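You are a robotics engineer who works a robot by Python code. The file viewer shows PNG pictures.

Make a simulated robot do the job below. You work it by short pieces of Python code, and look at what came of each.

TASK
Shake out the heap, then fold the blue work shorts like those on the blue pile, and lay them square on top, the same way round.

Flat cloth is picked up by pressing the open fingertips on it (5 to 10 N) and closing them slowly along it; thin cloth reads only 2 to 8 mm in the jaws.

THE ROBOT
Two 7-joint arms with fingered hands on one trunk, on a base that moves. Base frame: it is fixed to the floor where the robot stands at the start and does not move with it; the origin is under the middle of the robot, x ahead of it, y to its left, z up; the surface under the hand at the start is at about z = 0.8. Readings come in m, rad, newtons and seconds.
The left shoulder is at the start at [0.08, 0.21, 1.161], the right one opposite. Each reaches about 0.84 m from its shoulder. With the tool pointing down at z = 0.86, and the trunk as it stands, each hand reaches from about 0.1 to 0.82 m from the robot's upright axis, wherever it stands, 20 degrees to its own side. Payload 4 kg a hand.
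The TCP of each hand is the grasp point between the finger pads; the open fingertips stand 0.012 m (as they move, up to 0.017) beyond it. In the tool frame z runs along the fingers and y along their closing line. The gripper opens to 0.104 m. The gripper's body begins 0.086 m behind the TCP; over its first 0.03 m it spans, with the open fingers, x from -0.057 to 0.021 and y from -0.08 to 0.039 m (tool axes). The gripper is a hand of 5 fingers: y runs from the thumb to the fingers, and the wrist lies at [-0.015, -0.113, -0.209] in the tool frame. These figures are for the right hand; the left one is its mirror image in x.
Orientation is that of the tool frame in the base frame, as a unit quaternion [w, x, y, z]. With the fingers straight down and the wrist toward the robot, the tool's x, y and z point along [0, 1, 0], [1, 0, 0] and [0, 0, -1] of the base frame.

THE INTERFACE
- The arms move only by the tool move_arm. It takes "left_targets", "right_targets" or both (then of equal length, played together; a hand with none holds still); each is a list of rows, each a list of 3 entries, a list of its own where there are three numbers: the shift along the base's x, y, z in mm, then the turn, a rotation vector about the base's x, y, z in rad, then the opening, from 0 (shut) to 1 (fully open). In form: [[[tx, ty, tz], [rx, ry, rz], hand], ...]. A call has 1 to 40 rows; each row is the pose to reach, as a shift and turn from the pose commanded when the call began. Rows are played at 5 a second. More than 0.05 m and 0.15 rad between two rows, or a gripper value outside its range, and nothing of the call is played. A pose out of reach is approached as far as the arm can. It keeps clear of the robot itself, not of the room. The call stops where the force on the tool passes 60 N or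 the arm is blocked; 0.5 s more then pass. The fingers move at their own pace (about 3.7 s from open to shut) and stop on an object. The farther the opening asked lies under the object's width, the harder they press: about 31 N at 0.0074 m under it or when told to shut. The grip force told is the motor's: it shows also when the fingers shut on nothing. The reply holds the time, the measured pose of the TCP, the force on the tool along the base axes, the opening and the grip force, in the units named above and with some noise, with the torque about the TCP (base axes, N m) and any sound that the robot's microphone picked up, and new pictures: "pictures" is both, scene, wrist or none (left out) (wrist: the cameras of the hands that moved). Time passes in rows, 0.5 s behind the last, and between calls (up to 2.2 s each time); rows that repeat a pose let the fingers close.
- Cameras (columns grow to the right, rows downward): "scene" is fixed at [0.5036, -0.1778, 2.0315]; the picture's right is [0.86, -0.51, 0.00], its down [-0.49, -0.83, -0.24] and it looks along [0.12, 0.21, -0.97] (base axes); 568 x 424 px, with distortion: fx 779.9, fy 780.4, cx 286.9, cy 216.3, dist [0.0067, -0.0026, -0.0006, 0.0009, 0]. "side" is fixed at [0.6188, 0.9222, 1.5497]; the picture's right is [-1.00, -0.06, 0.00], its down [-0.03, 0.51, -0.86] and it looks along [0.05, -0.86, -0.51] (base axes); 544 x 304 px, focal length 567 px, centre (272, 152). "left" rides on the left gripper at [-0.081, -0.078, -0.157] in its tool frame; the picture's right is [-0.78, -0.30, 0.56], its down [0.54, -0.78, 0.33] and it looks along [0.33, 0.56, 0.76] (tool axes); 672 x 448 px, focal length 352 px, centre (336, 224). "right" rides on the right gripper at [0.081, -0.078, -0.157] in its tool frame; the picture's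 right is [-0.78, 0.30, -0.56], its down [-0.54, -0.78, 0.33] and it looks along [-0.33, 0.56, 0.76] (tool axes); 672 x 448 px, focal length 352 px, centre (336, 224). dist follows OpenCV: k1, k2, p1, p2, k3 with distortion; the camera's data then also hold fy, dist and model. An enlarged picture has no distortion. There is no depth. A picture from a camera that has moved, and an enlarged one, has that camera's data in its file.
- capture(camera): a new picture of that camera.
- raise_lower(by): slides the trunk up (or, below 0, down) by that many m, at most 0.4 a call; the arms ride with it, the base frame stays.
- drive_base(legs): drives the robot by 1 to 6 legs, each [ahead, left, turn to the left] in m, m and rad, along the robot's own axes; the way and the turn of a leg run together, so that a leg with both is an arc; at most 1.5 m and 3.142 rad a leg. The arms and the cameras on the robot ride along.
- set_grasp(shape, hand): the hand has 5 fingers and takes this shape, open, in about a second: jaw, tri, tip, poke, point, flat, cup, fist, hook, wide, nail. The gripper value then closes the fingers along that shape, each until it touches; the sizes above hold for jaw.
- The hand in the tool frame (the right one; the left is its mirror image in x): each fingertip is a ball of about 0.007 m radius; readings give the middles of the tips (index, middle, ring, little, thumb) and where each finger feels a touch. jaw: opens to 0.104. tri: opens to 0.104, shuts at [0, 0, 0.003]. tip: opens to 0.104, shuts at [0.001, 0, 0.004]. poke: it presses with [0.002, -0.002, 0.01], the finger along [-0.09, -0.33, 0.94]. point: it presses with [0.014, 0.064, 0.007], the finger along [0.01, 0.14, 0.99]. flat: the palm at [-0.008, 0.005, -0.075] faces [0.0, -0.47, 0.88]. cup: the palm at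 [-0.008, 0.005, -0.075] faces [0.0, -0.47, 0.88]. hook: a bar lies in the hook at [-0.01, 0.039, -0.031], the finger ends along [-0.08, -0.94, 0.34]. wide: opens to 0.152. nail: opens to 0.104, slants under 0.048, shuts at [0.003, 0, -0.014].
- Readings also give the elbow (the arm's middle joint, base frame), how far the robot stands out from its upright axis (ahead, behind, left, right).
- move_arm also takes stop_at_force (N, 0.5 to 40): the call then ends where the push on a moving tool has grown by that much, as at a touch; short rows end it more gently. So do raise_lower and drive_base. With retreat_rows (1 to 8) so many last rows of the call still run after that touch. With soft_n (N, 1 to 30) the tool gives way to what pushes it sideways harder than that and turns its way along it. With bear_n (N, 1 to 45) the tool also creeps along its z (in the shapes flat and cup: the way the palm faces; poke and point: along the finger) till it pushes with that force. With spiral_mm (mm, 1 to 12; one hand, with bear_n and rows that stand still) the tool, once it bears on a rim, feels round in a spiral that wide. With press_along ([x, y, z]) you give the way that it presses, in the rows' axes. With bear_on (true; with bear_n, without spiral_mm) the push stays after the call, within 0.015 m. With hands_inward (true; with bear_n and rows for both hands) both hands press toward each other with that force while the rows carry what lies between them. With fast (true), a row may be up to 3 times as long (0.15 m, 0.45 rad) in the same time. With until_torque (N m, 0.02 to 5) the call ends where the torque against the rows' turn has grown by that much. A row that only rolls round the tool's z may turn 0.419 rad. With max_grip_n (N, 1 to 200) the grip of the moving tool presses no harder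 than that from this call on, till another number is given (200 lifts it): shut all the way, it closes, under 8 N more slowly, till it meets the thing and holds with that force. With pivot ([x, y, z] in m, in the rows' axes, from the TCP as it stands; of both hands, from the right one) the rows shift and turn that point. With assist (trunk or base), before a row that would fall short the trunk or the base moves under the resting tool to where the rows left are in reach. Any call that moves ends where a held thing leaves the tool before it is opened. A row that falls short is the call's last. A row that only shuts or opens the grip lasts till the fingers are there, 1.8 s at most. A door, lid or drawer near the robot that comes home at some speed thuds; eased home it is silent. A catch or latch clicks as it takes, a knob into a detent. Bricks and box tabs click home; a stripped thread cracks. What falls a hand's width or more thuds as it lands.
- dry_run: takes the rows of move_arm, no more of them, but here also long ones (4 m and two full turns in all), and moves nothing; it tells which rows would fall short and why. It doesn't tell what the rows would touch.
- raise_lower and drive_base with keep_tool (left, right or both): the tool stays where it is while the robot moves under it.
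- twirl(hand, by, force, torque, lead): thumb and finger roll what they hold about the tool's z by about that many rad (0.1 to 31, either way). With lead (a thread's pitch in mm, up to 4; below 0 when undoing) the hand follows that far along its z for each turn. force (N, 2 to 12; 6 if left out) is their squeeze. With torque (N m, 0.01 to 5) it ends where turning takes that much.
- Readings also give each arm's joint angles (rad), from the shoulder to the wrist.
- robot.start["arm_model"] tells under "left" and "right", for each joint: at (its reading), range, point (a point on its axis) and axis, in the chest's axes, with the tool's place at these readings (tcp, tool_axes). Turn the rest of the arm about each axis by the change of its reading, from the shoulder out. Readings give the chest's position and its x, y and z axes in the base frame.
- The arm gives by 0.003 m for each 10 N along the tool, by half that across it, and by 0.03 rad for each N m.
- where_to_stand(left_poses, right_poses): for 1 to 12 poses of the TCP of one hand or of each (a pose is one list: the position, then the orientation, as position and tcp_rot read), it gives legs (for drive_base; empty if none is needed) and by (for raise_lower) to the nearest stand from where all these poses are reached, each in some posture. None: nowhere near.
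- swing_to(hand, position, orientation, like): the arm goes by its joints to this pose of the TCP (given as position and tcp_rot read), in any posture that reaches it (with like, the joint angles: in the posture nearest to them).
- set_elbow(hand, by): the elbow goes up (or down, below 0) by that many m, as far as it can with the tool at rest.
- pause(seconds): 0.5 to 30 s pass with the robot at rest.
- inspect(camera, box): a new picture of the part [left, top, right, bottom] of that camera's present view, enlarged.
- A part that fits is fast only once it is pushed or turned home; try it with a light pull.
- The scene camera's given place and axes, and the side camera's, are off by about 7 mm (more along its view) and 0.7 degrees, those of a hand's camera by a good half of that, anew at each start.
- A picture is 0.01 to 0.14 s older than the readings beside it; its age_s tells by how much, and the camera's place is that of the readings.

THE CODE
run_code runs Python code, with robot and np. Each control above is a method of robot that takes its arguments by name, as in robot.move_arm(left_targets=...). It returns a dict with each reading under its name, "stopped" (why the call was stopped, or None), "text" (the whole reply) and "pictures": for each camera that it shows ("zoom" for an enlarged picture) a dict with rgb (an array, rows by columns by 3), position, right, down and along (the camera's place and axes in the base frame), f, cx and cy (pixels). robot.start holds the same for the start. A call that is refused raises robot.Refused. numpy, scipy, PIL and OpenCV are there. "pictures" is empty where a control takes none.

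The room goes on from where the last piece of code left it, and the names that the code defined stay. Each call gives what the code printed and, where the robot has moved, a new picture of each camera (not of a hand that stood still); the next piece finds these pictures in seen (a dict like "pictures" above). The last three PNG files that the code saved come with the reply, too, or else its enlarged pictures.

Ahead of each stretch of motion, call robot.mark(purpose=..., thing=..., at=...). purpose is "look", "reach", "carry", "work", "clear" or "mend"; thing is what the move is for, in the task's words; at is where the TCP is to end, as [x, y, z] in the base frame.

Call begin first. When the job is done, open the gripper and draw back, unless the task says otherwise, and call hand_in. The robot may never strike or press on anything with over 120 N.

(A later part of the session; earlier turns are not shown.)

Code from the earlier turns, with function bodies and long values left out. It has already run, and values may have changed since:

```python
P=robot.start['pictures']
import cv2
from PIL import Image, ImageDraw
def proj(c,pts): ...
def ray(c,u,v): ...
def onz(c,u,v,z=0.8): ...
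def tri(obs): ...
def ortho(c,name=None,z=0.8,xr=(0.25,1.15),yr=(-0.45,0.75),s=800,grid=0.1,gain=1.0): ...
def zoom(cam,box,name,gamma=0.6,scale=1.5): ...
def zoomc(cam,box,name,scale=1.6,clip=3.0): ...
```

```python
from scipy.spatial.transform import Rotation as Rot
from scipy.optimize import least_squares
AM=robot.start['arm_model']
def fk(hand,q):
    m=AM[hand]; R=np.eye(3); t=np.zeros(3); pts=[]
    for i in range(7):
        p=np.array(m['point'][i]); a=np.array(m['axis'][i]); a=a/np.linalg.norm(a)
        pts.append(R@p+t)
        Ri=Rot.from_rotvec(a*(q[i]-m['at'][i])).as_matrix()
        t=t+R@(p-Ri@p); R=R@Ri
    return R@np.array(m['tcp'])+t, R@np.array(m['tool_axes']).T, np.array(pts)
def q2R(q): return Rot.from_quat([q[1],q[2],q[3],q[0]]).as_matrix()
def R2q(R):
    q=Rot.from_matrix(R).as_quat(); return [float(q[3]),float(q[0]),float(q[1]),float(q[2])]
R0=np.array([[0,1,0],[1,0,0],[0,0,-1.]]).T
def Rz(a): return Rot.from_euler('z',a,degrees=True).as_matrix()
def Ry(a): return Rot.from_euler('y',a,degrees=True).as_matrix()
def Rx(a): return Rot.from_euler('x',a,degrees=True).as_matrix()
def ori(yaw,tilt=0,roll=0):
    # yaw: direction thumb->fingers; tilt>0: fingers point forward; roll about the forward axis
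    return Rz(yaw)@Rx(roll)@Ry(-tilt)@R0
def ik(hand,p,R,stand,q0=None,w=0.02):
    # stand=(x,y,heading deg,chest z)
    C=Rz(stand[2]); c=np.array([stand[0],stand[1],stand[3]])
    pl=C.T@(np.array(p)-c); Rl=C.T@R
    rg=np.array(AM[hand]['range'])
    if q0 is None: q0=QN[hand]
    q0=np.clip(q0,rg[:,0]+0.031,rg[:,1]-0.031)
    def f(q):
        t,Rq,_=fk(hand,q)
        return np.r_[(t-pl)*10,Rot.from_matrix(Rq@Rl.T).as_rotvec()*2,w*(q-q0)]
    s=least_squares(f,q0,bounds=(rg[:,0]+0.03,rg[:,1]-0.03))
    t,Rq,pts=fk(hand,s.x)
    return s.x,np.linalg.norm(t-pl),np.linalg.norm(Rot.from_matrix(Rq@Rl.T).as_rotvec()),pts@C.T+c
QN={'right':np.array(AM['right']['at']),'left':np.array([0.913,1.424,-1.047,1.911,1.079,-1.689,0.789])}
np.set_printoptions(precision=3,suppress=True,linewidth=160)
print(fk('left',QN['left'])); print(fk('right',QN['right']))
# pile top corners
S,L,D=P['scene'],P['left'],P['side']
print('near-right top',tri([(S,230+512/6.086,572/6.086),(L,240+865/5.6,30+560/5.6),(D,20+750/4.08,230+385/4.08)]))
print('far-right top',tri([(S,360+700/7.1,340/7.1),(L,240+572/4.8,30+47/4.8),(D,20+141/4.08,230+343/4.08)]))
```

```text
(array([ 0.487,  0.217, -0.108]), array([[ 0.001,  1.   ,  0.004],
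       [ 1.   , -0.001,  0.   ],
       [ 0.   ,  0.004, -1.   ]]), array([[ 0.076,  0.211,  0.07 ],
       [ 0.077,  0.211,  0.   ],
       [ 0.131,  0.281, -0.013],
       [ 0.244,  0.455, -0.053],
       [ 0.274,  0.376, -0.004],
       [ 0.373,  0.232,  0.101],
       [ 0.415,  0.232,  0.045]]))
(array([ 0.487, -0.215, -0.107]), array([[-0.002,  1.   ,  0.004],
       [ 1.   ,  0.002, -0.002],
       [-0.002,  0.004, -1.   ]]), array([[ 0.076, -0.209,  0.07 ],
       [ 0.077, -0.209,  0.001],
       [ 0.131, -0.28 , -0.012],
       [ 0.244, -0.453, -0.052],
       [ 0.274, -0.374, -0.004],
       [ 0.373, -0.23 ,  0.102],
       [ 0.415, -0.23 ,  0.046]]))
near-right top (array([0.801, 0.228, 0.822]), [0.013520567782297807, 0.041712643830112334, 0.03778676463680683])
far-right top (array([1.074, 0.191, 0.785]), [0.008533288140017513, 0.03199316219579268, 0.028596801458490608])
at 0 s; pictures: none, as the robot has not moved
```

```python
Z={}
def zz(cam,box,key,scale=1.5,enh=True,save=True):
    r=robot.inspect(camera=cam,box=box); c=dict(r['pictures']['zoom'])
    g=c['rgb'].astype(float)
    if enh:
        m=(g[...,2]-g[...,0]>14)
        lo,hi=np.percentile(g[m].mean(-1),[0.5,99.5]) if m.sum()>100 else (0,200)
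        im=np.clip((g-lo*0.5)/(hi*1.6-lo*0.5),0,1)**0.8*255
    else: im=255*(g/255)**0.75
    im=cv2.resize(im.astype(np.uint8),None,fx=scale,fy=scale,interpolation=cv2.INTER_CUBIC)
    for k in ('f','cx','cy','fy'):
        if k in c: c[k]=c[k]*scale
    c['raw']=c['rgb']; c['rgb']=im; Z[key]=c
    if save: Image.fromarray(im).save(key+'.png')
    return c
a=zz('scene',[230,0,370,140],'s1',save=False); b=zz('left',[240,30,420,170],'l1',save=False); d=zz('side',[20,230,220,304],'d1',save=False); e=zz('scene',[360,0,480,100],'s2',save=False); g=zz('left',[240,150,420,270],'l2',save=False)
print('near-right top',tri([(a,512,570),(b,865,560),(d,750,385)]))
print(tri([(a,512,570),(b,865,560)]),tri([(a,512,570),(d,750,385)]))
print('far-right top',tri([(e,700,340),(b,572,47),(d,141,343)]))
print(tri([(e,700,340),(b,572,47)]),tri([(e,700,340),(d,141,343)]))
print('near-right bottom',tri([(a,487,588),(g,955,88)]))
print('near-left bottom',tri([(a,148,27),(g,190,608)]))
for z in (0.83,0.84):
    print(z,'left top corner',onz(g,135,574,z),'leg inner corner',onz(b,187,385,z),onz(b,206,345,z-0.02),'diag',onz(b,217,500,z),onz(b,172,580,z),onz(b,115,635,z))
A=zz('left',[470,150,672,310],'la',save=False,scale=1.6); B=zz('scene',[195,185,320,300],'sa',save=False,scale=1.6); C=zz('side',[190,175,360,304],'da',save=False)
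print('heap left tip',tri([(A,392,618),(B,184,118),(C,592,443)]))
print('heap near tip',onz(B,178,508,0.80),onz(A,1010,645,0.80),onz(C,678,335,0.80))
```

```text
near-right top (array([0.784, 0.191, 0.836]), [0.007633011299366652, 0.007282706758325451, 0.0014613112180364499])
(array([0.78 , 0.189, 0.843]), [0.007098303993905844, 0.007098303993905747]) (array([0.783, 0.187, 0.829]), [0.0022760394456656893, 0.0022760394456658216])
far-right top (array([1.057, 0.181, 0.835]), [0.00931907962428014, 0.008879572823342816, 0.0016255054123399384])
(array([1.054, 0.18 , 0.84 ]), [0.008904242624324736, 0.008904242624324758]) (array([1.059, 0.175, 0.826]), [0.002357273000441609, 0.0023572730004416454])
near-right bottom (array([0.777, 0.199, 0.808]), [0.007438651640558486, 0.007438651640558661])
near-left bottom (array([0.776, 0.45 , 0.822]), [0.0034933620778702414, 0.003493362077870419])
0.83 left top corner [0.79  0.463 0.83 ] leg inner corner [1.082 0.387 0.83 ] [1.127 0.384 0.81 ] diag [1.011 0.389 0.83 ] [0.991 0.419 0.83 ] [0.988 0.451 0.83 ]
0.84 left top corner [0.782 0.456 0.84 ] leg inner corner [1.066 0.381 0.84 ] [1.11  0.378 0.82 ] diag [0.996 0.383 0.84 ] [0.978 0.412 0.84 ] [0.975 0.444 0.84 ]
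heap left tip (array([0.569, 0.174, 0.798]), [0.009189371435447976, 0.0061021152233115255, 0.004340738540549973])
heap near tip [0.51  0.073 0.8  ] [0.522 0.086 0.8  ] [0.517 0.095 0.8  ]
at 0 s; pictures: 025_zoom.png, 026_zoom.png, 027_zoom.png
```

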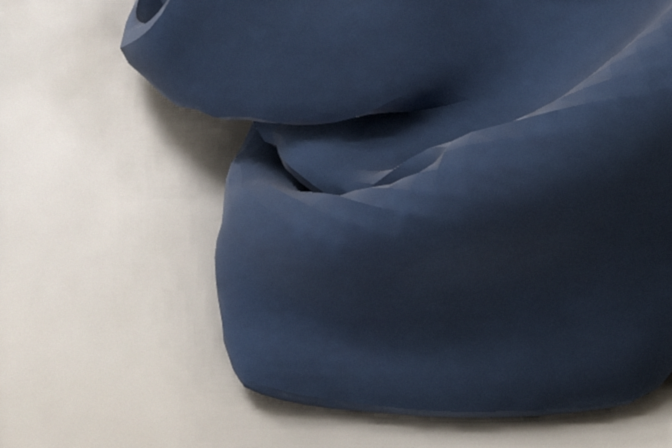

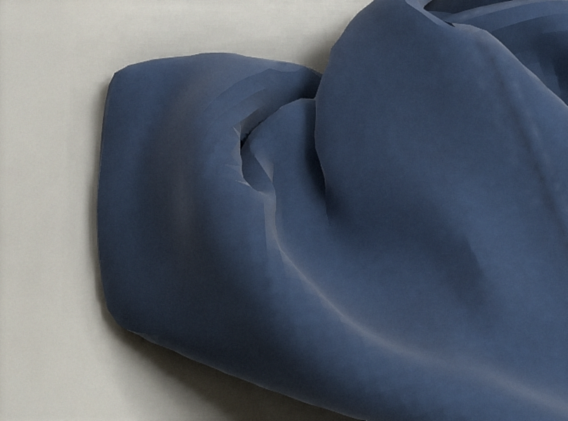

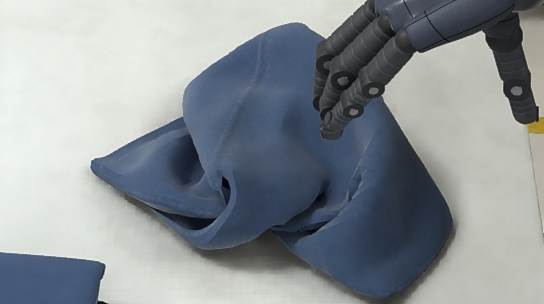

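```python
def leg_between(a,b):
    # constant-twist leg from pose a to pose b
    dth=b[2]-a[2]; d=np.array([[np.cos(a[2]),np.sin(a[2])],[-np.sin(a[2]),np.cos(a[2])]])@(np.array(b[:2])-np.array(a[:2]))
    if abs(dth)<1e-6: return [d[0],d[1],0.]
    V=np.array([[np.sin(dth),-(1-np.cos(dth))],[1-np.cos(dth),np.sin(dth)]])/dth
    v=np.linalg.solve(V,d); return [float(v[0]),float(v[1]),float(dth)]
def path(a,leg,n=30):
    out=[]
    for s in np.linspace(0,1,n):
        th=leg[2]*s
        V=np.eye(2) if abs(th)<1e-9 else np.array([[np.sin(th),-(1-np.cos(th))],[1-np.cos(th),np.sin(th)]])/th
        d=np.array([[np.cos(a[2]),-np.sin(a[2])],[np.sin(a[2]),np.cos(a[2])]])@V@(np.array(leg[:2])*s)
        out.append([a[0]+d[0],a[1]+d[1],a[2]+th])
    return np.array(out)
def clear(ps,pt,hx=0.28,hy=0.27):
    m=9
    for x,y,t in ps:
        d=np.array([[np.cos(t),np.sin(t)],[-np.sin(t),np.cos(t)]])@(np.array(pt)-[x,y])
        m=min(m,np.hypot(max(abs(d[0])-hx,0),max(abs(d[1])-hy,0)))
    return m
w0=[0.002,0,0.005]; w1=[0.04,-0.52,np.radians(25)]; w2=[0.76,-0.66,np.radians(90)]
for w1 in ([0.04,-0.52,0.44],[0.05,-0.6,0.5],[0.1,-0.65,0.6],[0.02,-0.5,0.3]):
    l1=leg_between(w0,w1); l2=leg_between(w1,w2); ps=np.r_[path(w0,l1),path(w1,l2)]
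    wr=np.array([[x+0.449*np.cos(t)-0.263*np.sin(t),y+0.449*np.sin(t)+0.263*np.cos(t)] for x,y,t in ps])
    print(np.array(l1),np.array(l2),'leg clr',clear(ps,(0.44,-0.325)),'min y',ps[:,1].min(),'min x',ps[:,0].min(),'wrist-upright',np.linalg.norm(wr-[0.39,0.33],axis=1)[:4])
st=(0.76,-0.66,90,1.16)
for yaw in (45,90,135):
  for st in ((0.76,-0.66,90,1.16),(0.74,-0.62,90,1.16),(0.74,-0.62,90,1.10)):
    q,e,er,pts=ik('left',[0.535,0.085,0.812],ori(yaw),st); print(yaw,st,q,round(e,4),round(er,3),pts[3])
```

```text
[-0.078 -0.52   0.435] [ 0.282 -0.721  1.131] leg clr 0.0469347526635413 min y -0.7070632659102768 min x -0.010581958990377357 wrist-upright [0.088 0.093 0.099 0.107]
[-0.104 -0.599  0.495] [ 0.326 -0.673  1.071] leg clr 0.056296682827766044 min y -0.7298281283202066 min x -0.015222501611662343 wrist-upright [0.088 0.093 0.101 0.111]
[-0.102 -0.659  0.595] [ 0.311 -0.612  0.971] leg clr 0.058670351744865 min y -0.7367814668816264 min x -0.010223972392858832 wrist-upright [0.088 0.094 0.102 0.112]
[-0.058 -0.499  0.295] [ 0.332 -0.739  1.271] leg clr 0.04818676139404682 min y -0.7159967838854844 min x -0.008572817708569377 wrist-upright [0.088 0.095 0.103 0.113]
45 (0.76, -0.66, 90, 1.16) [ 0.192  1.311 -0.773  0.065  1.362 -0.964 -1.169] 0.0119 0.062 [ 0.481 -0.305  1.07 ]
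45 (0.74, -0.62, 90, 1.16) [ 0.302  1.204 -0.886  0.38   1.336 -1.037 -0.967] 0.0002 0.001 [ 0.432 -0.285  1.041]
45 (0.74, -0.62, 90, 1.1) [ 0.355  1.269 -0.916  0.511  1.323 -1.136 -0.84 ] 0.0001 0.001 [ 0.416 -0.283  1.   ]
90 (0.76, -0.66, 90, 1.16) [ 0.286  1.226 -1.198  0.488  0.944 -0.802  0.235] 0.0001 0.0 [ 0.452 -0.32   1.053]
90 (0.74, -0.62, 90, 1.16) [ 0.429  1.16  -1.288  0.827  0.809 -0.896  0.466] 0.0 0.0 [ 0.398 -0.303  1.036]
90 (0.74, -0.62, 90, 1.1) [ 0.455  1.248 -1.254  0.913  0.849 -1.024  0.469] 0.0 0.0 [ 0.388 -0.298  1.   ]
135 (0.76, -0.66, 90, 1.16) [-0.031  1.319 -1.361  0.129  0.723 -1.025  1.182] 0.0002 0.001 [ 0.538 -0.293  1.082]
135 (0.74, -0.62, 90, 1.16) [ 0.169  1.241 -1.364  0.611  0.574 -1.24   1.379] 0.0001 0.0 [ 0.462 -0.268  1.06 ]
135 (0.74, -0.62, 90, 1.1) [ 0.21   1.328 -1.335  0.712  0.61  -1.363  1.342] 0.0 0.0 [ 0.45  -0.264  1.024]
at 0 s; pictures: none, as the robot has not moved
```

```python
robot.mark(purpose='reach',thing='heap of blue work shorts',at=[0.53,0.08,0.95])
w1=[0.06,-0.62,0.5]
r=robot.drive_base(legs=[leg_between(w0,w1)])
print(r['text'])
```

```text
t: 4.1
left_position: [0.4285, -0.1296, 1.0464]
left_tcp_rot: [-0.003, 0.508, 0.861, -0.001]
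left_ft_force: [0.8, -0.3, 0.9]
left_wrist_torque: [0.01, 0.22, 0.01]
left_width: 0.1036
left_grasp_force: 0.1
left_shape: jaw
left_fingertips: [[-0.0062, 0.0576, 0.0036], [0.0109, 0.0595, 0.004], [0.0276, 0.0598, 0.0001], [0.0431, 0.0577, -0.0194], [0.0003, -0.0595, 0.0018]]
left_joint angles: [-0.552, 1.395, 1.025, 1.632, -0.873, -1.705, -0.801]
left_elbow: [0.318, -0.426, 1.098]
right_position: [0.5937, -0.5696, 1.0501]
right_tcp_rot: [-0.001, 0.507, 0.862, 0.0]
right_ft_force: [-0.4, 0.8, -0.6]
right_wrist_torque: [-0.17, -0.04, 0.06]
right_width: 0.1036
right_grasp_force: 0.0
right_shape: jaw
right_fingertips: [[0.0051, 0.0573, 0.0032], [-0.0106, 0.0588, 0.0041], [-0.0283, 0.0587, -0.0006], [-0.0436, 0.0573, -0.0194], [-0.0003, -0.0589, 0.0022]]
right_joint angles: [0.913, 1.424, -1.047, 1.911, 1.08, -1.689, 0.789]
right_elbow: [0.493, -0.896, 1.107]
trunk travel left (down, up): [-0.536, 0.304]
robot x, y, heading: [0.0563, -0.6131, 0.506]
stands out: [0.64, 0.27, 0.31, 0.53]
chest position: [0.0609, -0.6182, 1.1605]
chest axes: [[0.8747, 0.4847, -0.0027], [-0.4847, 0.8747, 0.0013], [0.003, 0.0002, 1.0]]
at 4 s; pictures: scene, right, left, side
```

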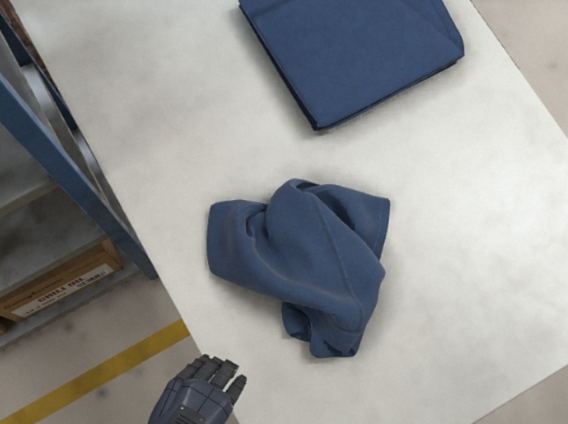

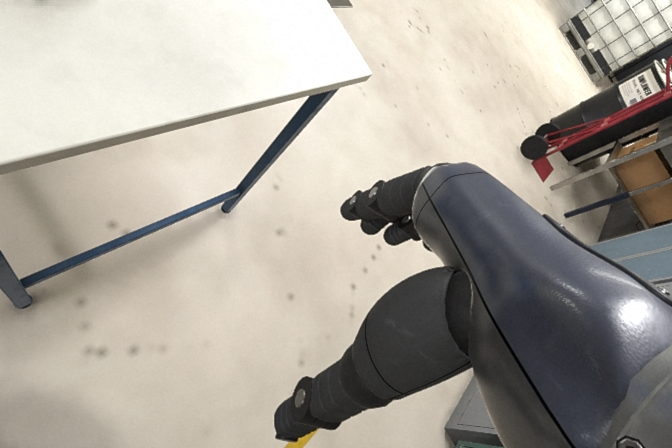

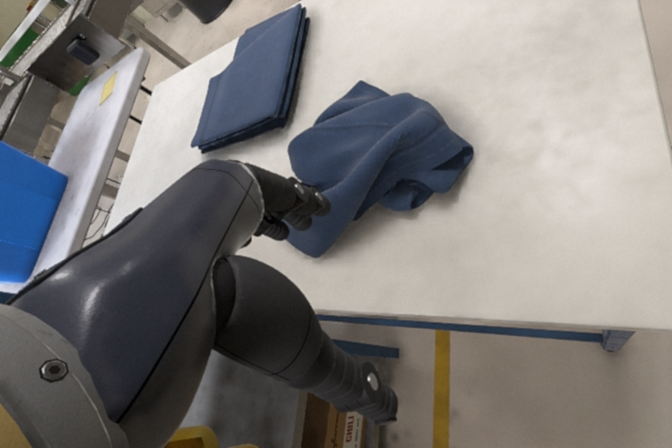

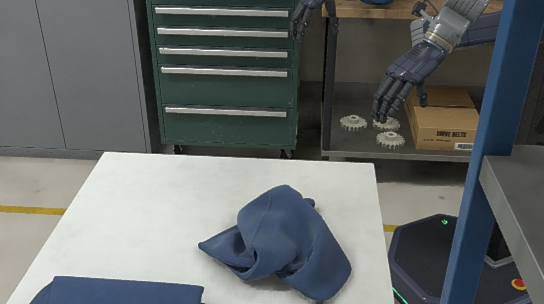

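```python
P1=dict(seen)
zz('left',[180,0,330,160],'p1',scale=2)
zz('left',[280,130,480,265],'h1',scale=2)
ortho(P1['left'],'o2.png',z=0.835,xr=(0.6,1.25),yr=(0.0,0.85),s=1100)
print('table far-left',onz(P1['left'],153,87,0.795),'bar',onz(P1['right'],24,283,0.12),onz(P1['right'],236,194,0.12),'feet',onz(P1['right'],22,304,0),onz(P1['right'],226,210,0))
```

```text
table far-left [1.144 0.886 0.795] bar [ 0.498 -0.281  0.12 ] [ 1.098 -0.292  0.12 ] feet [ 0.473 -0.3    0.   ] [ 1.095 -0.304  0.   ]
at 4 s; pictures: p1.png, h1.png, o2.png
```

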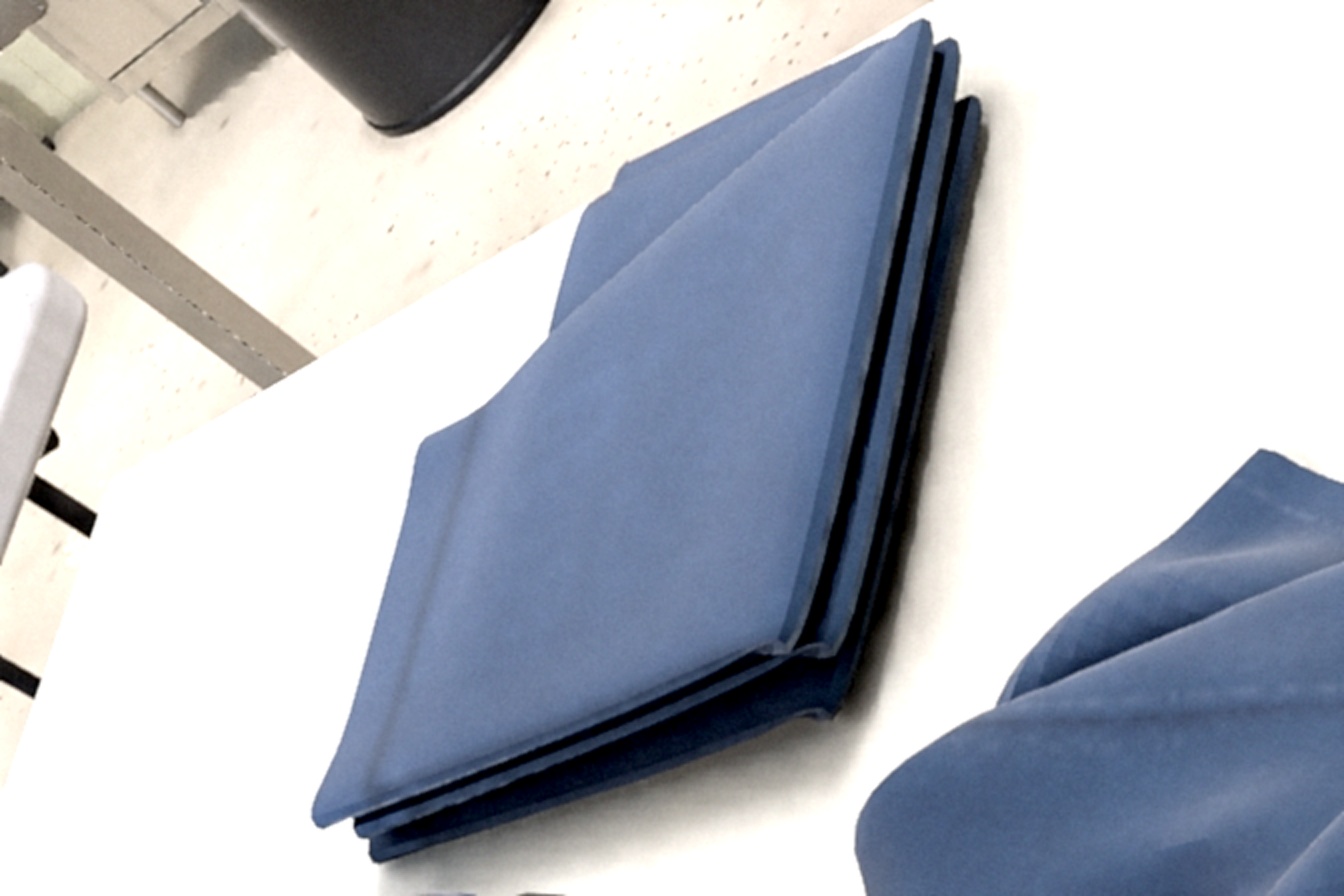

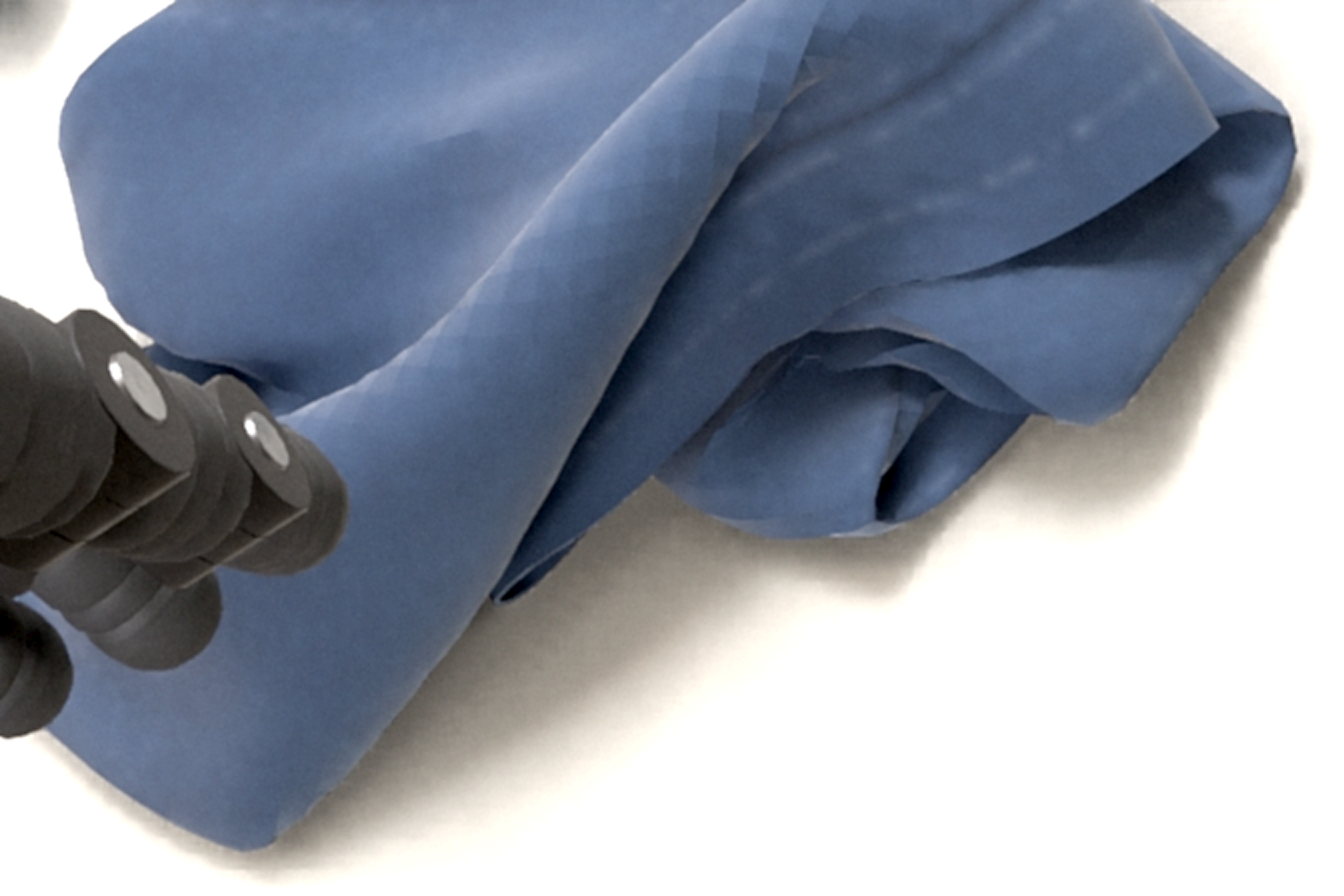

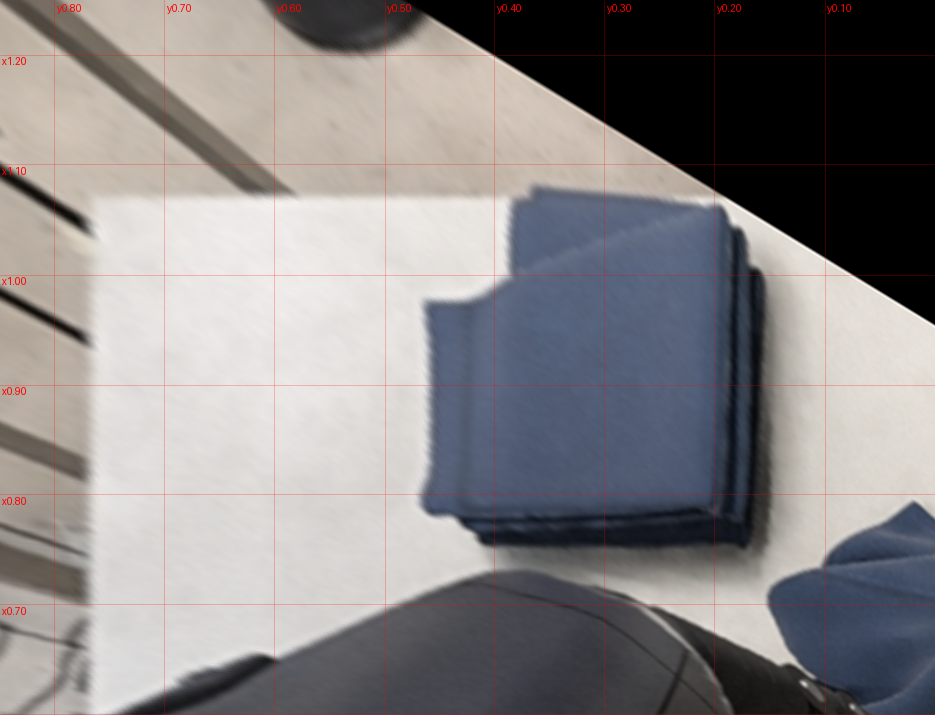

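```python
cur=r['robot x, y, heading']
w2=[0.84,-0.63,np.pi/2]
l=leg_between(cur,w2); ps=path(cur,l)
print(l,clear(ps,(0.45,-0.32),0.27,0.27),clear(ps,(0.49,-0.32),0.27,0.27),clear(ps,(1.08,-0.32),0.27,0.27),ps[:,1].min())
# distance of axis to the crossbar line
print(np.round(ps[-8:],3))
```

```text
[0.4019682080434251, -0.7172134282136209, 1.0647963267948966] 0.05386078176467201 0.053037198870636154 0.03999999999999998 -0.7285713930437288
[[ 0.656 -0.704  1.314]
 [ 0.684 -0.696  1.35 ]
 [ 0.711 -0.688  1.387]
 [ 0.737 -0.678  1.424]
 [ 0.764 -0.667  1.461]
 [ 0.79  -0.656  1.497]
 [ 0.815 -0.643  1.534]
 [ 0.84  -0.63   1.571]]
at 4 s; pictures: none, as the robot has not moved
```

```python
r=robot.drive_base(legs=[l])
print(r['text'])
```

```text
t: 8.6
left_position: [0.5943, -0.0767, 1.0465]
left_tcp_rot: [-0.001, -0.001, 1.0, -0.002]
left_ft_force: [1.1, 0.5, 0.7]
left_wrist_torque: [-0.01, 0.1, -0.04]
left_width: 0.1036
left_grasp_force: 0.0
left_shape: jaw
left_fingertips: [[-0.0062, 0.0576, 0.0036], [0.0109, 0.0595, 0.004], [0.0276, 0.0598, 0.0001], [0.0431, 0.0577, -0.0194], [0.0003, -0.0595, 0.0018]]
left_joint angles: [-0.552, 1.395, 1.025, 1.634, -0.873, -1.705, -0.803]
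left_elbow: [0.802, -0.316, 1.098]
right_position: [1.0595, -0.144, 1.0508]
right_tcp_rot: [0.0, -0.003, 1.0, -0.001]
right_ft_force: [-1.4, 0.7, -0.5]
right_wrist_torque: [-0.12, -0.16, -0.07]
right_width: 0.1036
right_grasp_force: 0.0
right_shape: jaw
right_fingertips: [[0.0051, 0.0573, 0.0032], [-0.0106, 0.0588, 0.0041], [-0.0283, 0.0587, -0.0006], [-0.0436, 0.0573, -0.0194], [-0.0003, -0.0589, 0.0022]]
right_joint angles: [0.913, 1.424, -1.045, 1.913, 1.08, -1.689, 0.791]
right_elbow: [1.299, -0.388, 1.107]
trunk travel left (down, up): [-0.536, 0.304]
robot x, y, heading: [0.8435, -0.6374, 1.574]
stands out: [0.64, 0.27, 0.31, 0.53]
chest position: [0.8456, -0.634, 1.1605]
chest axes: [[-0.003, 1.0, -0.0023], [-1.0, -0.003, 0.0004], [0.0004, 0.0023, 1.0]]
cut short: leg 1
at 9 s; pictures: scene, right, left, side
```

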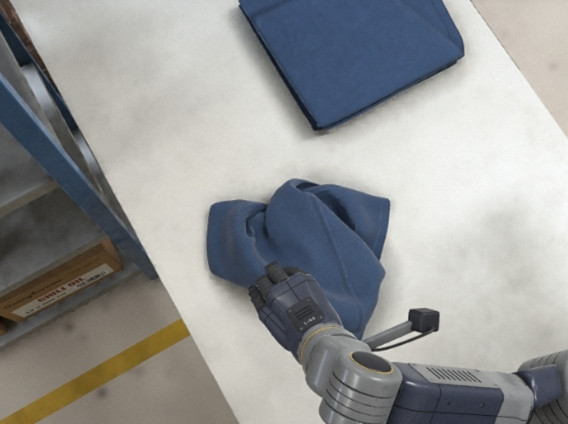

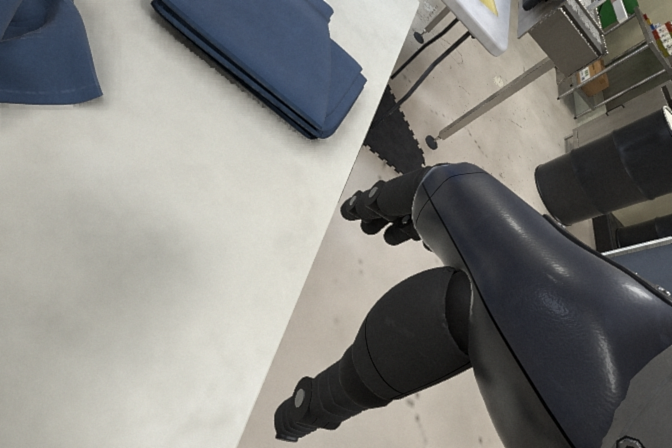

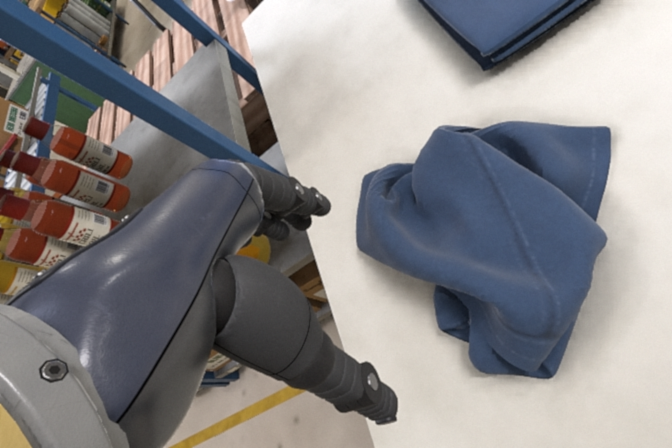

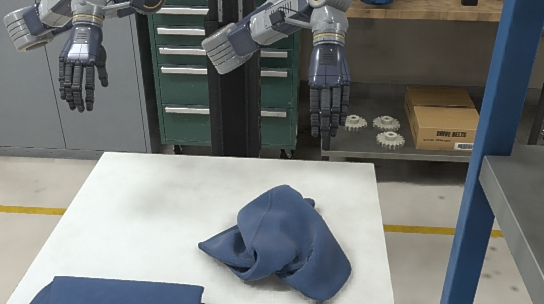

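```python
P2=dict(seen); r2=r
zz('side',[40,60,150,170],'d2',enh=False,scale=2)
zz('side',[290,90,400,180],'d3',enh=False,scale=2)
zz('left',[345,100,625,390],'l3',scale=2.2)
def tips(r,hand):
    return np.array(r[hand+'_fingertips'])@q2R(r[hand+'_tcp_rot']).T+np.array(r[hand+'_position'])
print(proj(Z['d2'],tips(r,'right')));print(proj(Z['d3'],tips(r,'left')))
print(proj(P2['scene'],tips(r,'left')))
```

```text
[[483.628 244.757]
 [440.413 247.74 ]
 [390.602 234.823]
 [341.095 185.234]
 [567.678 113.452]]
[[324.749 262.424]
 [386.455 268.602]
 [447.603 258.355]
 [507.714 193.693]
 [345.69   73.438]]
[[288.743 264.123]
 [276.565 269.626]
 [265.162 275.457]
 [254.899 280.405]
 [332.179 345.562]]
at 9 s; pictures: d2.png, d3.png, l3.png
```

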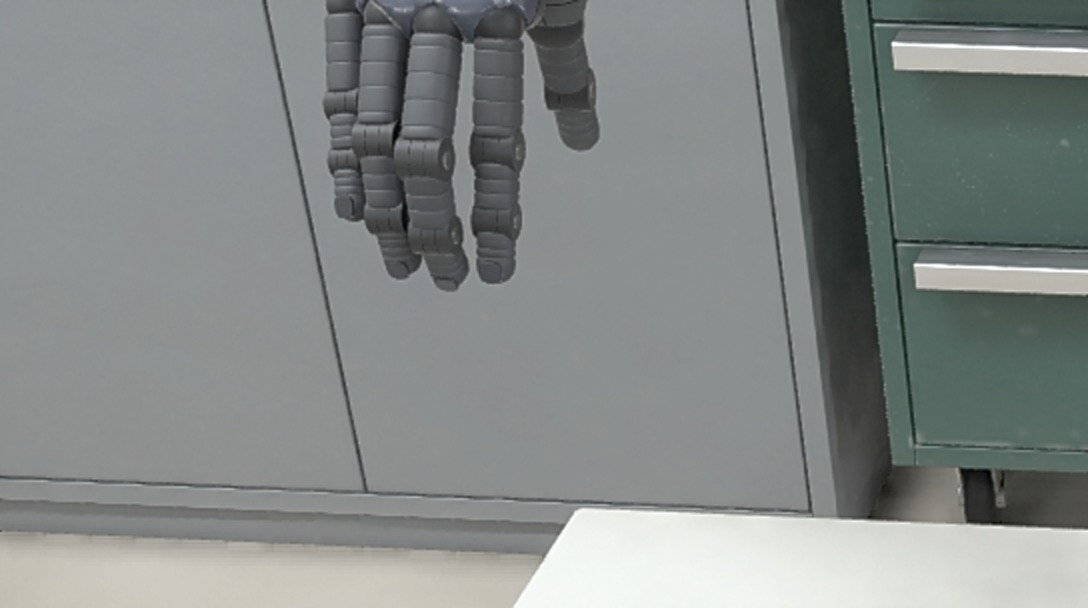

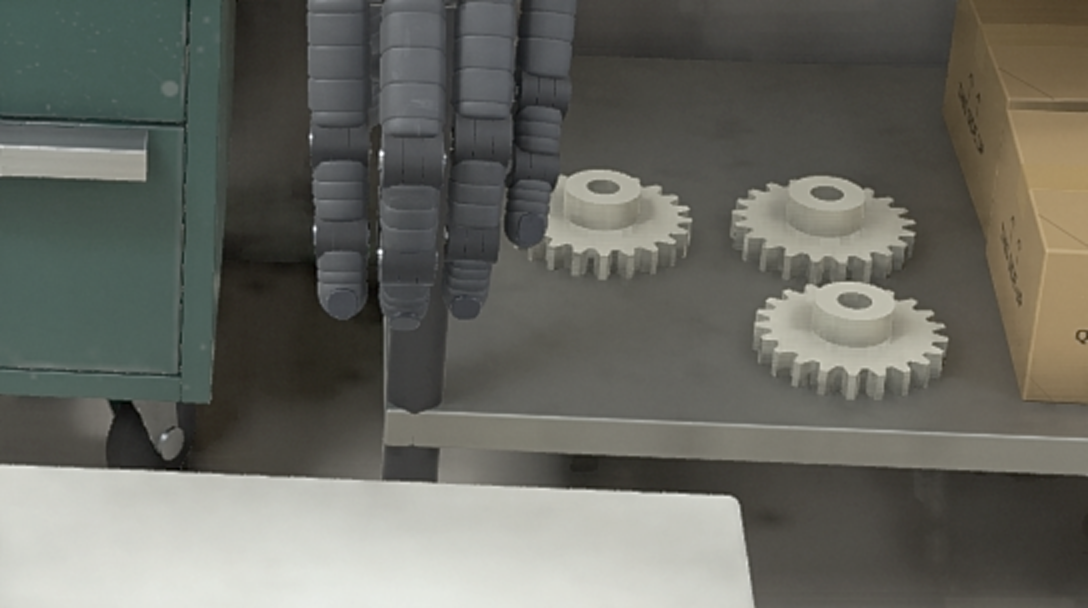

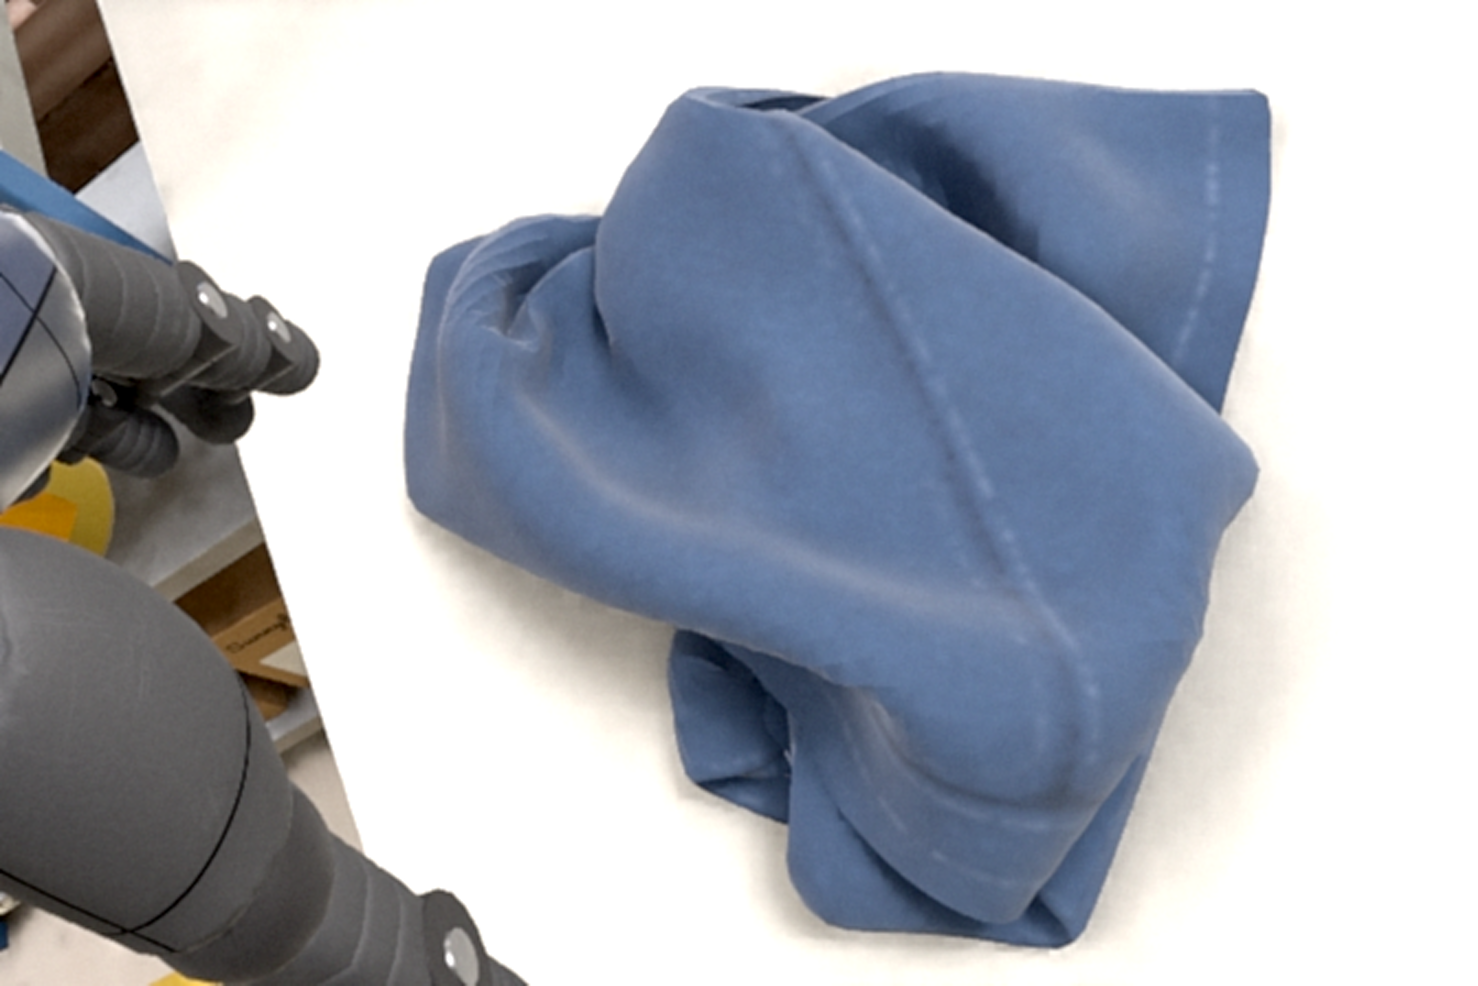

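```python
zz('scene',[260,170,400,275],'s3',scale=1.6,save=False)
CORR={k:np.zeros(6) for k in ('scene','side','left','right')}
def cor(c,name,x=None):
    x=CORR[name] if x is None else x
    M=np.array([c['right'],c['down'],c['along']]).T
    M2=M@Rot.from_rotvec(x[:3]).as_matrix()
    d=dict(c); d['position']=np.array(c['position'])+M@x[3:]; d['right'],d['down'],d['along']=M2.T; return d
feats={
'hem':[('scene',Z['s3'],836,189),('left',P['left'],505.9,62.8),('left',Z['l3'],1263,93),('left',Z['p1'],1266,451),('side',Z['da'],139,243),('right',P['right'],163.5,21),('right',P2['right'],102.5,96)],
'ltip':[('left',Z['la'],392,618),('scene',Z['sa'],184,118),('side',Z['da'],592,443),('left',Z['l3'],432,258)],
'ntip':[('scene',Z['sa'],180,510),('left',Z['h1'],255,848),('left',Z['l3'],412,505)],
'pnr':[('scene',Z['s1'],512,568),('left',Z['l1'],865,560),('side',Z['d1'],750,385),('left',Z['p1'],788,643)],
'pfr':[('scene',Z['s2'],697,338),('left',Z['l1'],572,47),('side',Z['d1'],141,343),('left',Z['p1'],925,20)],
'tfr':[('side',Z['d2'],578,509),('right',P['right'],398.5,80),('right',P1['right'],372,73)],
'tnr':[('side',Z['d3'],738,496),('right',P['right'],266,424.5)],
}
tr,tl=tips(r2,'right'),tips(r2,'left'); t0=tips(robot.start,'left')
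known=[('side',Z['d2'],495,264,tr[0]),('side',Z['d2'],448,271,tr[1]),('side',Z['d2'],401,260,tr[2]),('side',Z['d2'],580,131,tr[4]),
('side',Z['d3'],342,294,tl[0]),('side',Z['d3'],405,304,tl[1]),('side',Z['d3'],465,296,tl[2]),
('side',P['side'],383,221,t0[4]),('side',P['side'],300,229,t0[1]),('scene',P['scene'],123,137,t0[4]),('scene',P['scene'],200,100,t0[0])]
names=list(CORR); fn=list(feats)
X0=np.concatenate([np.zeros(24)]+[tri([(c,u,v) for _,c,u,v in feats[k]])[0] for k in fn])
def res(X,verbose=False):
    cx={n:X[6*i:6*i+6] for i,n in enumerate(names)}; out=[]
    def e(n,c,u,v,p,sig):
        cc=cor(c,n,cx[n]); d=np.linalg.norm(p-cc['position']); return (proj(cc,p)-[u,v])/c['f']*d/sig
    for j,k in enumerate(fn):
        p=X[24+3*j:27+3*j]
        es=[e(n,c,u,v,p,0.002) for n,c,u,v in feats[k]]; out+=es
        if verbose: print(k,p,np.round(np.linalg.norm(es,axis=1)*2,1))
    es=[e(n,c,u,v,p,0.002) for n,c,u,v,p in known]; out+=es
    if verbose: print('known',np.round(np.linalg.norm(es,axis=1)*2,1))
    for n in names:
        s=1 if n in('scene','side') else 0.55
        out.append(cx[n][:3]/(0.009*s)); out.append(cx[n][3:]/(0.006*s))
    return np.concatenate(out)
s=least_squares(res,X0,loss='soft_l1'); res(s.x,True)
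for i,n in enumerate(names): CORR[n]=s.x[6*i:6*i+6]; print(n,np.degrees(CORR[n][:3]),CORR[n][3:]*1000)
_=robot.capture(camera='scene')
```

```text
hem [0.826 0.035 0.81 ] [1.  0.8 0.8 1.3 1.1 0.5 0.7]
ltip [0.573 0.175 0.811] [0.8 1.2 3.1 1.4]
ntip [0.519 0.079 0.808] [0.8 1.2 1.1]
pnr [0.786 0.192 0.844] [0.2 1.1 2.  1. ]
pfr [1.057 0.183 0.845] [1.3 1.  0.5 0.6]
tfr [ 1.136 -0.326  0.802] [0.9 1.9 1.4]
tnr [ 0.442 -0.32   0.799] [0.1 0.1]
known [1.1 1.3 1.3 1.7 0.1 1.  1.5 2.1 6.1 0.9 2.7]
scene [ 0.527  0.055 -0.269] [1.51  0.068 2.605]
side [ 0.295 -0.071 -0.149] [-3.062 -3.272  3.377]
left [ 0.298 -0.051  0.253] [ 0.575  0.773 -5.305]
right [ 0.188 -0.012  0.059] [ 0.663 -4.644  0.174]
at 9 s; pictures: 037_zoom.png
```

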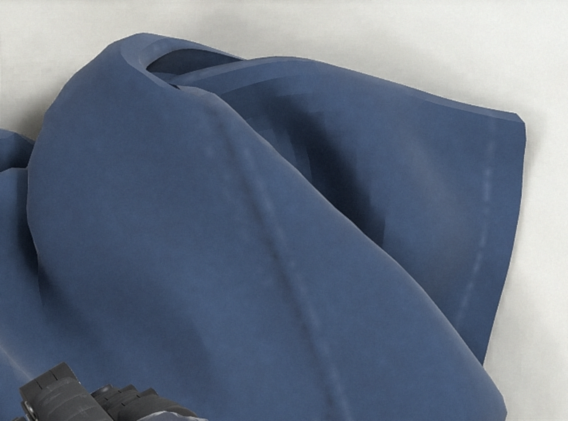

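```python
from scipy.interpolate import PchipInterpolator
from scipy.spatial.transform import RotationSpline
ST={'r':r}
def stand(r=None):
    r=r or ST['r']; c=r['chest position']; return (c[0],c[1],np.degrees(r['robot x, y, heading'][2]),c[2])
def pose(hand,r=None):
    r=r or ST['r']; return np.array(r[hand+'_position']),q2R(r[hand+'_tcp_rot'])
def C(name,pics=None): return cor((pics or seen)[name],name)
def zc(cam,box,key,**k):
    c=zz(cam,box,key,**k); Z[key]=cor(c,cam); return Z[key]
def show(r,keys=('position','ft_force','width','grasp_force','joint angles','elbow')):
    ST['r']=r
    print('t',r['t'],'stopped',r['stopped'],'chest',r['chest position'])
    for h in ('left','right'):
        if h+'_position' in r: print(h,*[f"{k}={r.get(h+'_'+k)}" for k in keys])
    known=('t:','left_','right_','trunk','robot x','stands','chest')
    for ln in r['text'].split('\n'):
        if not ln.startswith(known) or 'touch' in ln or 'mean' in ln: print('  |',ln)
def build(hand,wps,n,g0,ease=True,p0=None):
    # wps: list of (s in 0..1, pos, R, grip); smooth path from the present pose
    P0,Rr=p0 if p0 is not None else pose(hand)
    ss=[0]+[w[0] for w in wps]
    ps=np.array([P0]+[np.array(w[1],float) for w in wps])
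    rv=np.array([np.zeros(3)]+[Rot.from_matrix(w[2]@Rr.T).as_rotvec() for w in wps])
    gs=np.array([g0]+[w[3] for w in wps],float)
    u=np.arange(1,n+1)/n
    if ease: u=0.55*u+0.45*(0.5-0.5*np.cos(np.pi*u))
    pp=PchipInterpolator(ss,ps)(u); rr=PchipInterpolator(ss,rv)(u); gg=PchipInterpolator(ss,gs)(u)
    return [[list(map(float,(pp[i]-P0)*1000)),list(map(float,rr[i])),float(np.clip(gg[i],0,1))] for i in range(n)]
def steps(rows):
    p=np.array([[0,0,0]]+[x[0] for x in rows]); R=Rot.from_rotvec([[0,0,0]]+[x[1] for x in rows])
    return np.linalg.norm(np.diff(p,axis=0),axis=1).max(),(R[1:]*R[:-1].inv()).magnitude().max()
def auto(specs,dmax=45,amax=0.14,nmin=3,**k):
    # specs: {hand:(wps,g0)}
    for n in range(nmin,41):
        out={h:build(h,w,n,g,**k) for h,(w,g) in specs.items()}
        if all(steps(v)[0]<=dmax and steps(v)[1]<=amax for v in out.values()): return {h+'_targets':v for h,v in out.items()}
    raise ValueError('too long %s'%[steps(v) for v in out.values()])
l3=cor(Z['l3'],'left'); h1=cor(Z['h1'],'left'); sa=cor(Z['sa'],'scene')
print('wb centre',tri([(l3,1015,918),(h1,1215,127)]))
print('loop',onz(h1,497,600,0.81),onz(h1,497,600,0.83))
print('ridge',tri([(l3,535,345),(sa,437,308)]),tri([(l3,500,332),(sa,388,285)]))
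for yaw in (60,90):
    Rg=ori(yaw); pg=np.array([0.55,0.10,0.95])
    q,e,er,pts=ik('left',pg,Rg,stand()); print(yaw,q,e,er,pts[3])
    qa=np.array(r['left_joint angles']); st=stand()
    for s_ in np.linspace(0,1,7):
        t,Rq,pp=fk('left',qa+(q-qa)*s_); print('  ',Rz(st[2])@t+[st[0],st[1],st[3]],Rz(st[2])@Rq[:,2])
```

```text
wb centre (array([ 0.64 , -0.137,  0.826]), [0.00045381687221758343, 0.0004538168722176492])
loop [0.571 0.021 0.81 ] [0.562 0.008 0.83 ]
ridge (array([0.603, 0.084, 0.847]), [0.00015178061913177768, 0.00015178061913204174]) (array([0.595, 0.095, 0.85 ]), [8.956460355828057e-05, 8.956460355843896e-05])
60 [ 0.376  1.47  -0.876  0.297  1.294 -1.166 -0.743] 0.00017221926090014783 0.0009422776454503443 [ 0.51  -0.288  1.118]
   [ 0.594 -0.08   1.049] [ 0.     0.002 -1.   ]
   [0.623 0.009 1.149] [-0.12   0.314 -0.942]
   [0.677 0.061 1.196] [-0.15   0.471 -0.869]
   [0.718 0.091 1.176] [-0.134  0.474 -0.87 ]
   [0.716 0.108 1.107] [-0.113  0.351 -0.929]
   [0.658 0.112 1.022] [-0.076  0.161 -0.984]
   [0.55 0.1  0.95] [-0.     0.001 -1.   ]
90 [ 0.477  1.413 -1.114  0.67   1.029 -1.081  0.133] 6.46792291615036e-05 0.0003018572606898926 [ 0.482 -0.305  1.105]
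   [ 0.594 -0.08   1.049] [ 0.     0.002 -1.   ]
   [0.6   0.    1.164] [-0.112  0.333 -0.936]
   [0.641 0.048 1.232] [-0.152  0.507 -0.848]
   [0.685 0.082 1.225] [-0.142  0.527 -0.838]
   [0.693 0.107 1.155] [-0.123  0.412 -0.903]
   [0.647 0.116 1.052] [-0.087  0.206 -0.975]
   [0.55 0.1  0.95] [-0.  0. -1.]
at 9 s; pictures: none, as the robot has not moved
```

```python
Rg=ori(75); pg=np.array([0.552,0.085,0.93])
q,e,er,pts=ik('left',pg,Rg,stand()); print(q,e,er)
robot.mark(purpose='reach',thing='heap of blue work shorts',at=[0.551,0.087,0.815])
r=robot.swing_to(hand='left',position=list(map(float,pg)),orientation=R2q(Rg),like=list(map(float,q)))
show(r)
```

```text
[ 0.52   1.351 -1.041  0.681  1.155 -1.083 -0.229] 6.948995179843663e-05 0.0003589846081409826
t 13.2 stopped None chest [0.8452, -0.6331, 1.1609]
left position=[0.5523, 0.0846, 0.9304] ft_force=[0.8, 0.7, 0.9] width=0.1036 grasp_force=0.0 joint angles=[0.536, 1.342, -1.028, 0.719, 1.136, -1.094, -0.213] elbow=[0.471, -0.317, 1.083]
right position=[1.0594, -0.1431, 1.0503] ft_force=[-1.0, 0.5, -1.6] width=0.1036 grasp_force=0.1 joint angles=[0.913, 1.422, -1.047, 1.913, 1.08, -1.689, 0.789] elbow=[1.299, -0.389, 1.107]
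at 13 s; pictures: scene, left, side
```

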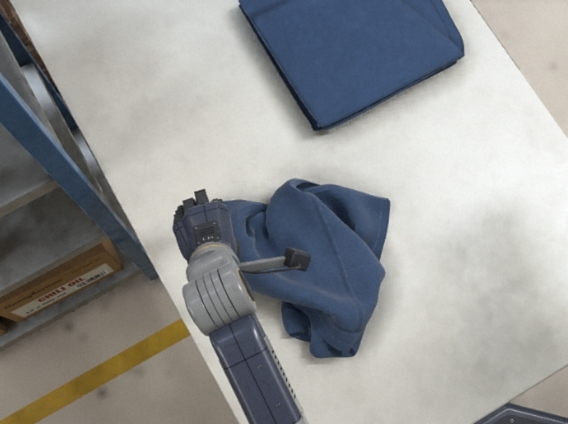

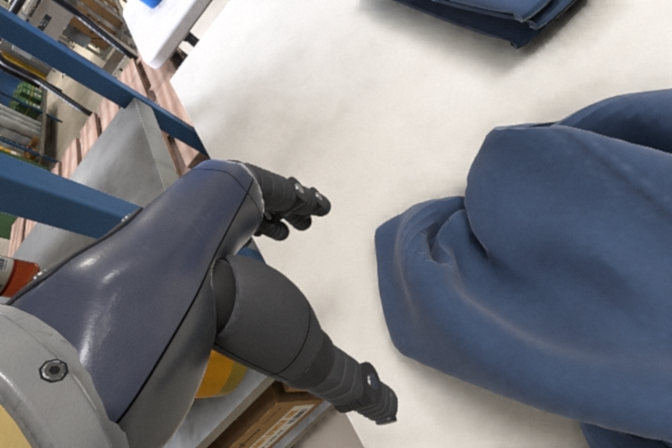

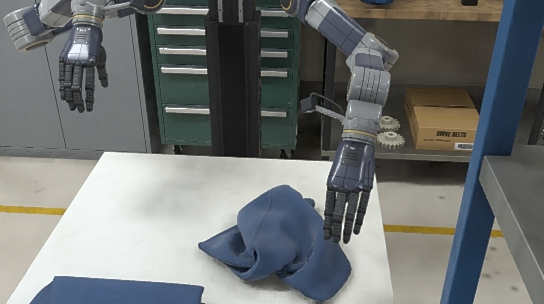

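```python
robot.mark(purpose='reach',thing='heap of blue work shorts',at=[0.551,0.087,0.812])
a=auto({'left':([(1,[0.551,0.087,0.821],Rg,0.85)],1.0)},dmax=28)
r=robot.move_arm(**a); show(r)
def still(g,n): return [[[0,0,0],[0,0,0],float(g)] for _ in range(n)]
rows=still(0.85,4)+[[[0,0,0],[0,0,0],float(g)] for g in np.linspace(0.85,0,15)[1:]]+still(0,3)
r=robot.move_arm(left_targets=rows,bear_n=6); show(r)
```

```text
t 14.7 stopped None chest [0.8452, -0.6331, 1.1609]
left position=[0.5512, 0.0869, 0.8205] ft_force=[1.0, 0.6, 1.5] width=0.0877 grasp_force=11.9 joint angles=[0.475, 1.178, -1.004, 0.564, 1.107, -0.892, -0.349] elbow=[0.494, -0.323, 1.036]
right position=[1.0594, -0.1431, 1.0503] ft_force=[-0.9, 0.4, -1.6] width=0.1036 grasp_force=0.1 joint angles=[0.913, 1.422, -1.047, 1.913, 1.08, -1.689, 0.789] elbow=[1.299, -0.389, 1.107]
  | left joints allow a turn about the tool's z of: [0.349, -1.396]
t 23.1 stopped None chest [0.8458, -0.6343, 1.161]
left position=[0.5522, 0.0877, 0.8132] ft_force=[2.0, -0.4, 7.0] width=0.0085 grasp_force=31.6 joint angles=[0.457, 1.173, -0.993, 0.531, 1.108, -0.873, -0.372] elbow=[0.499, -0.321, 1.035]
right position=[1.0599, -0.1438, 1.0505] ft_force=[-0.6, 1.2, -1.2] width=0.1036 grasp_force=0.0 joint angles=[0.913, 1.422, -1.047, 1.911, 1.079, -1.689, 0.789] elbow=[1.299, -0.388, 1.107]
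  | left_mean force: [0.57, 0.95, 4.89]
  | right_mean force: [-0.72, 0.72, -1.47]
  | left joints allow a turn about the tool's z of: [0.349, -1.396]
at 23 s; pictures: scene, left, side
```

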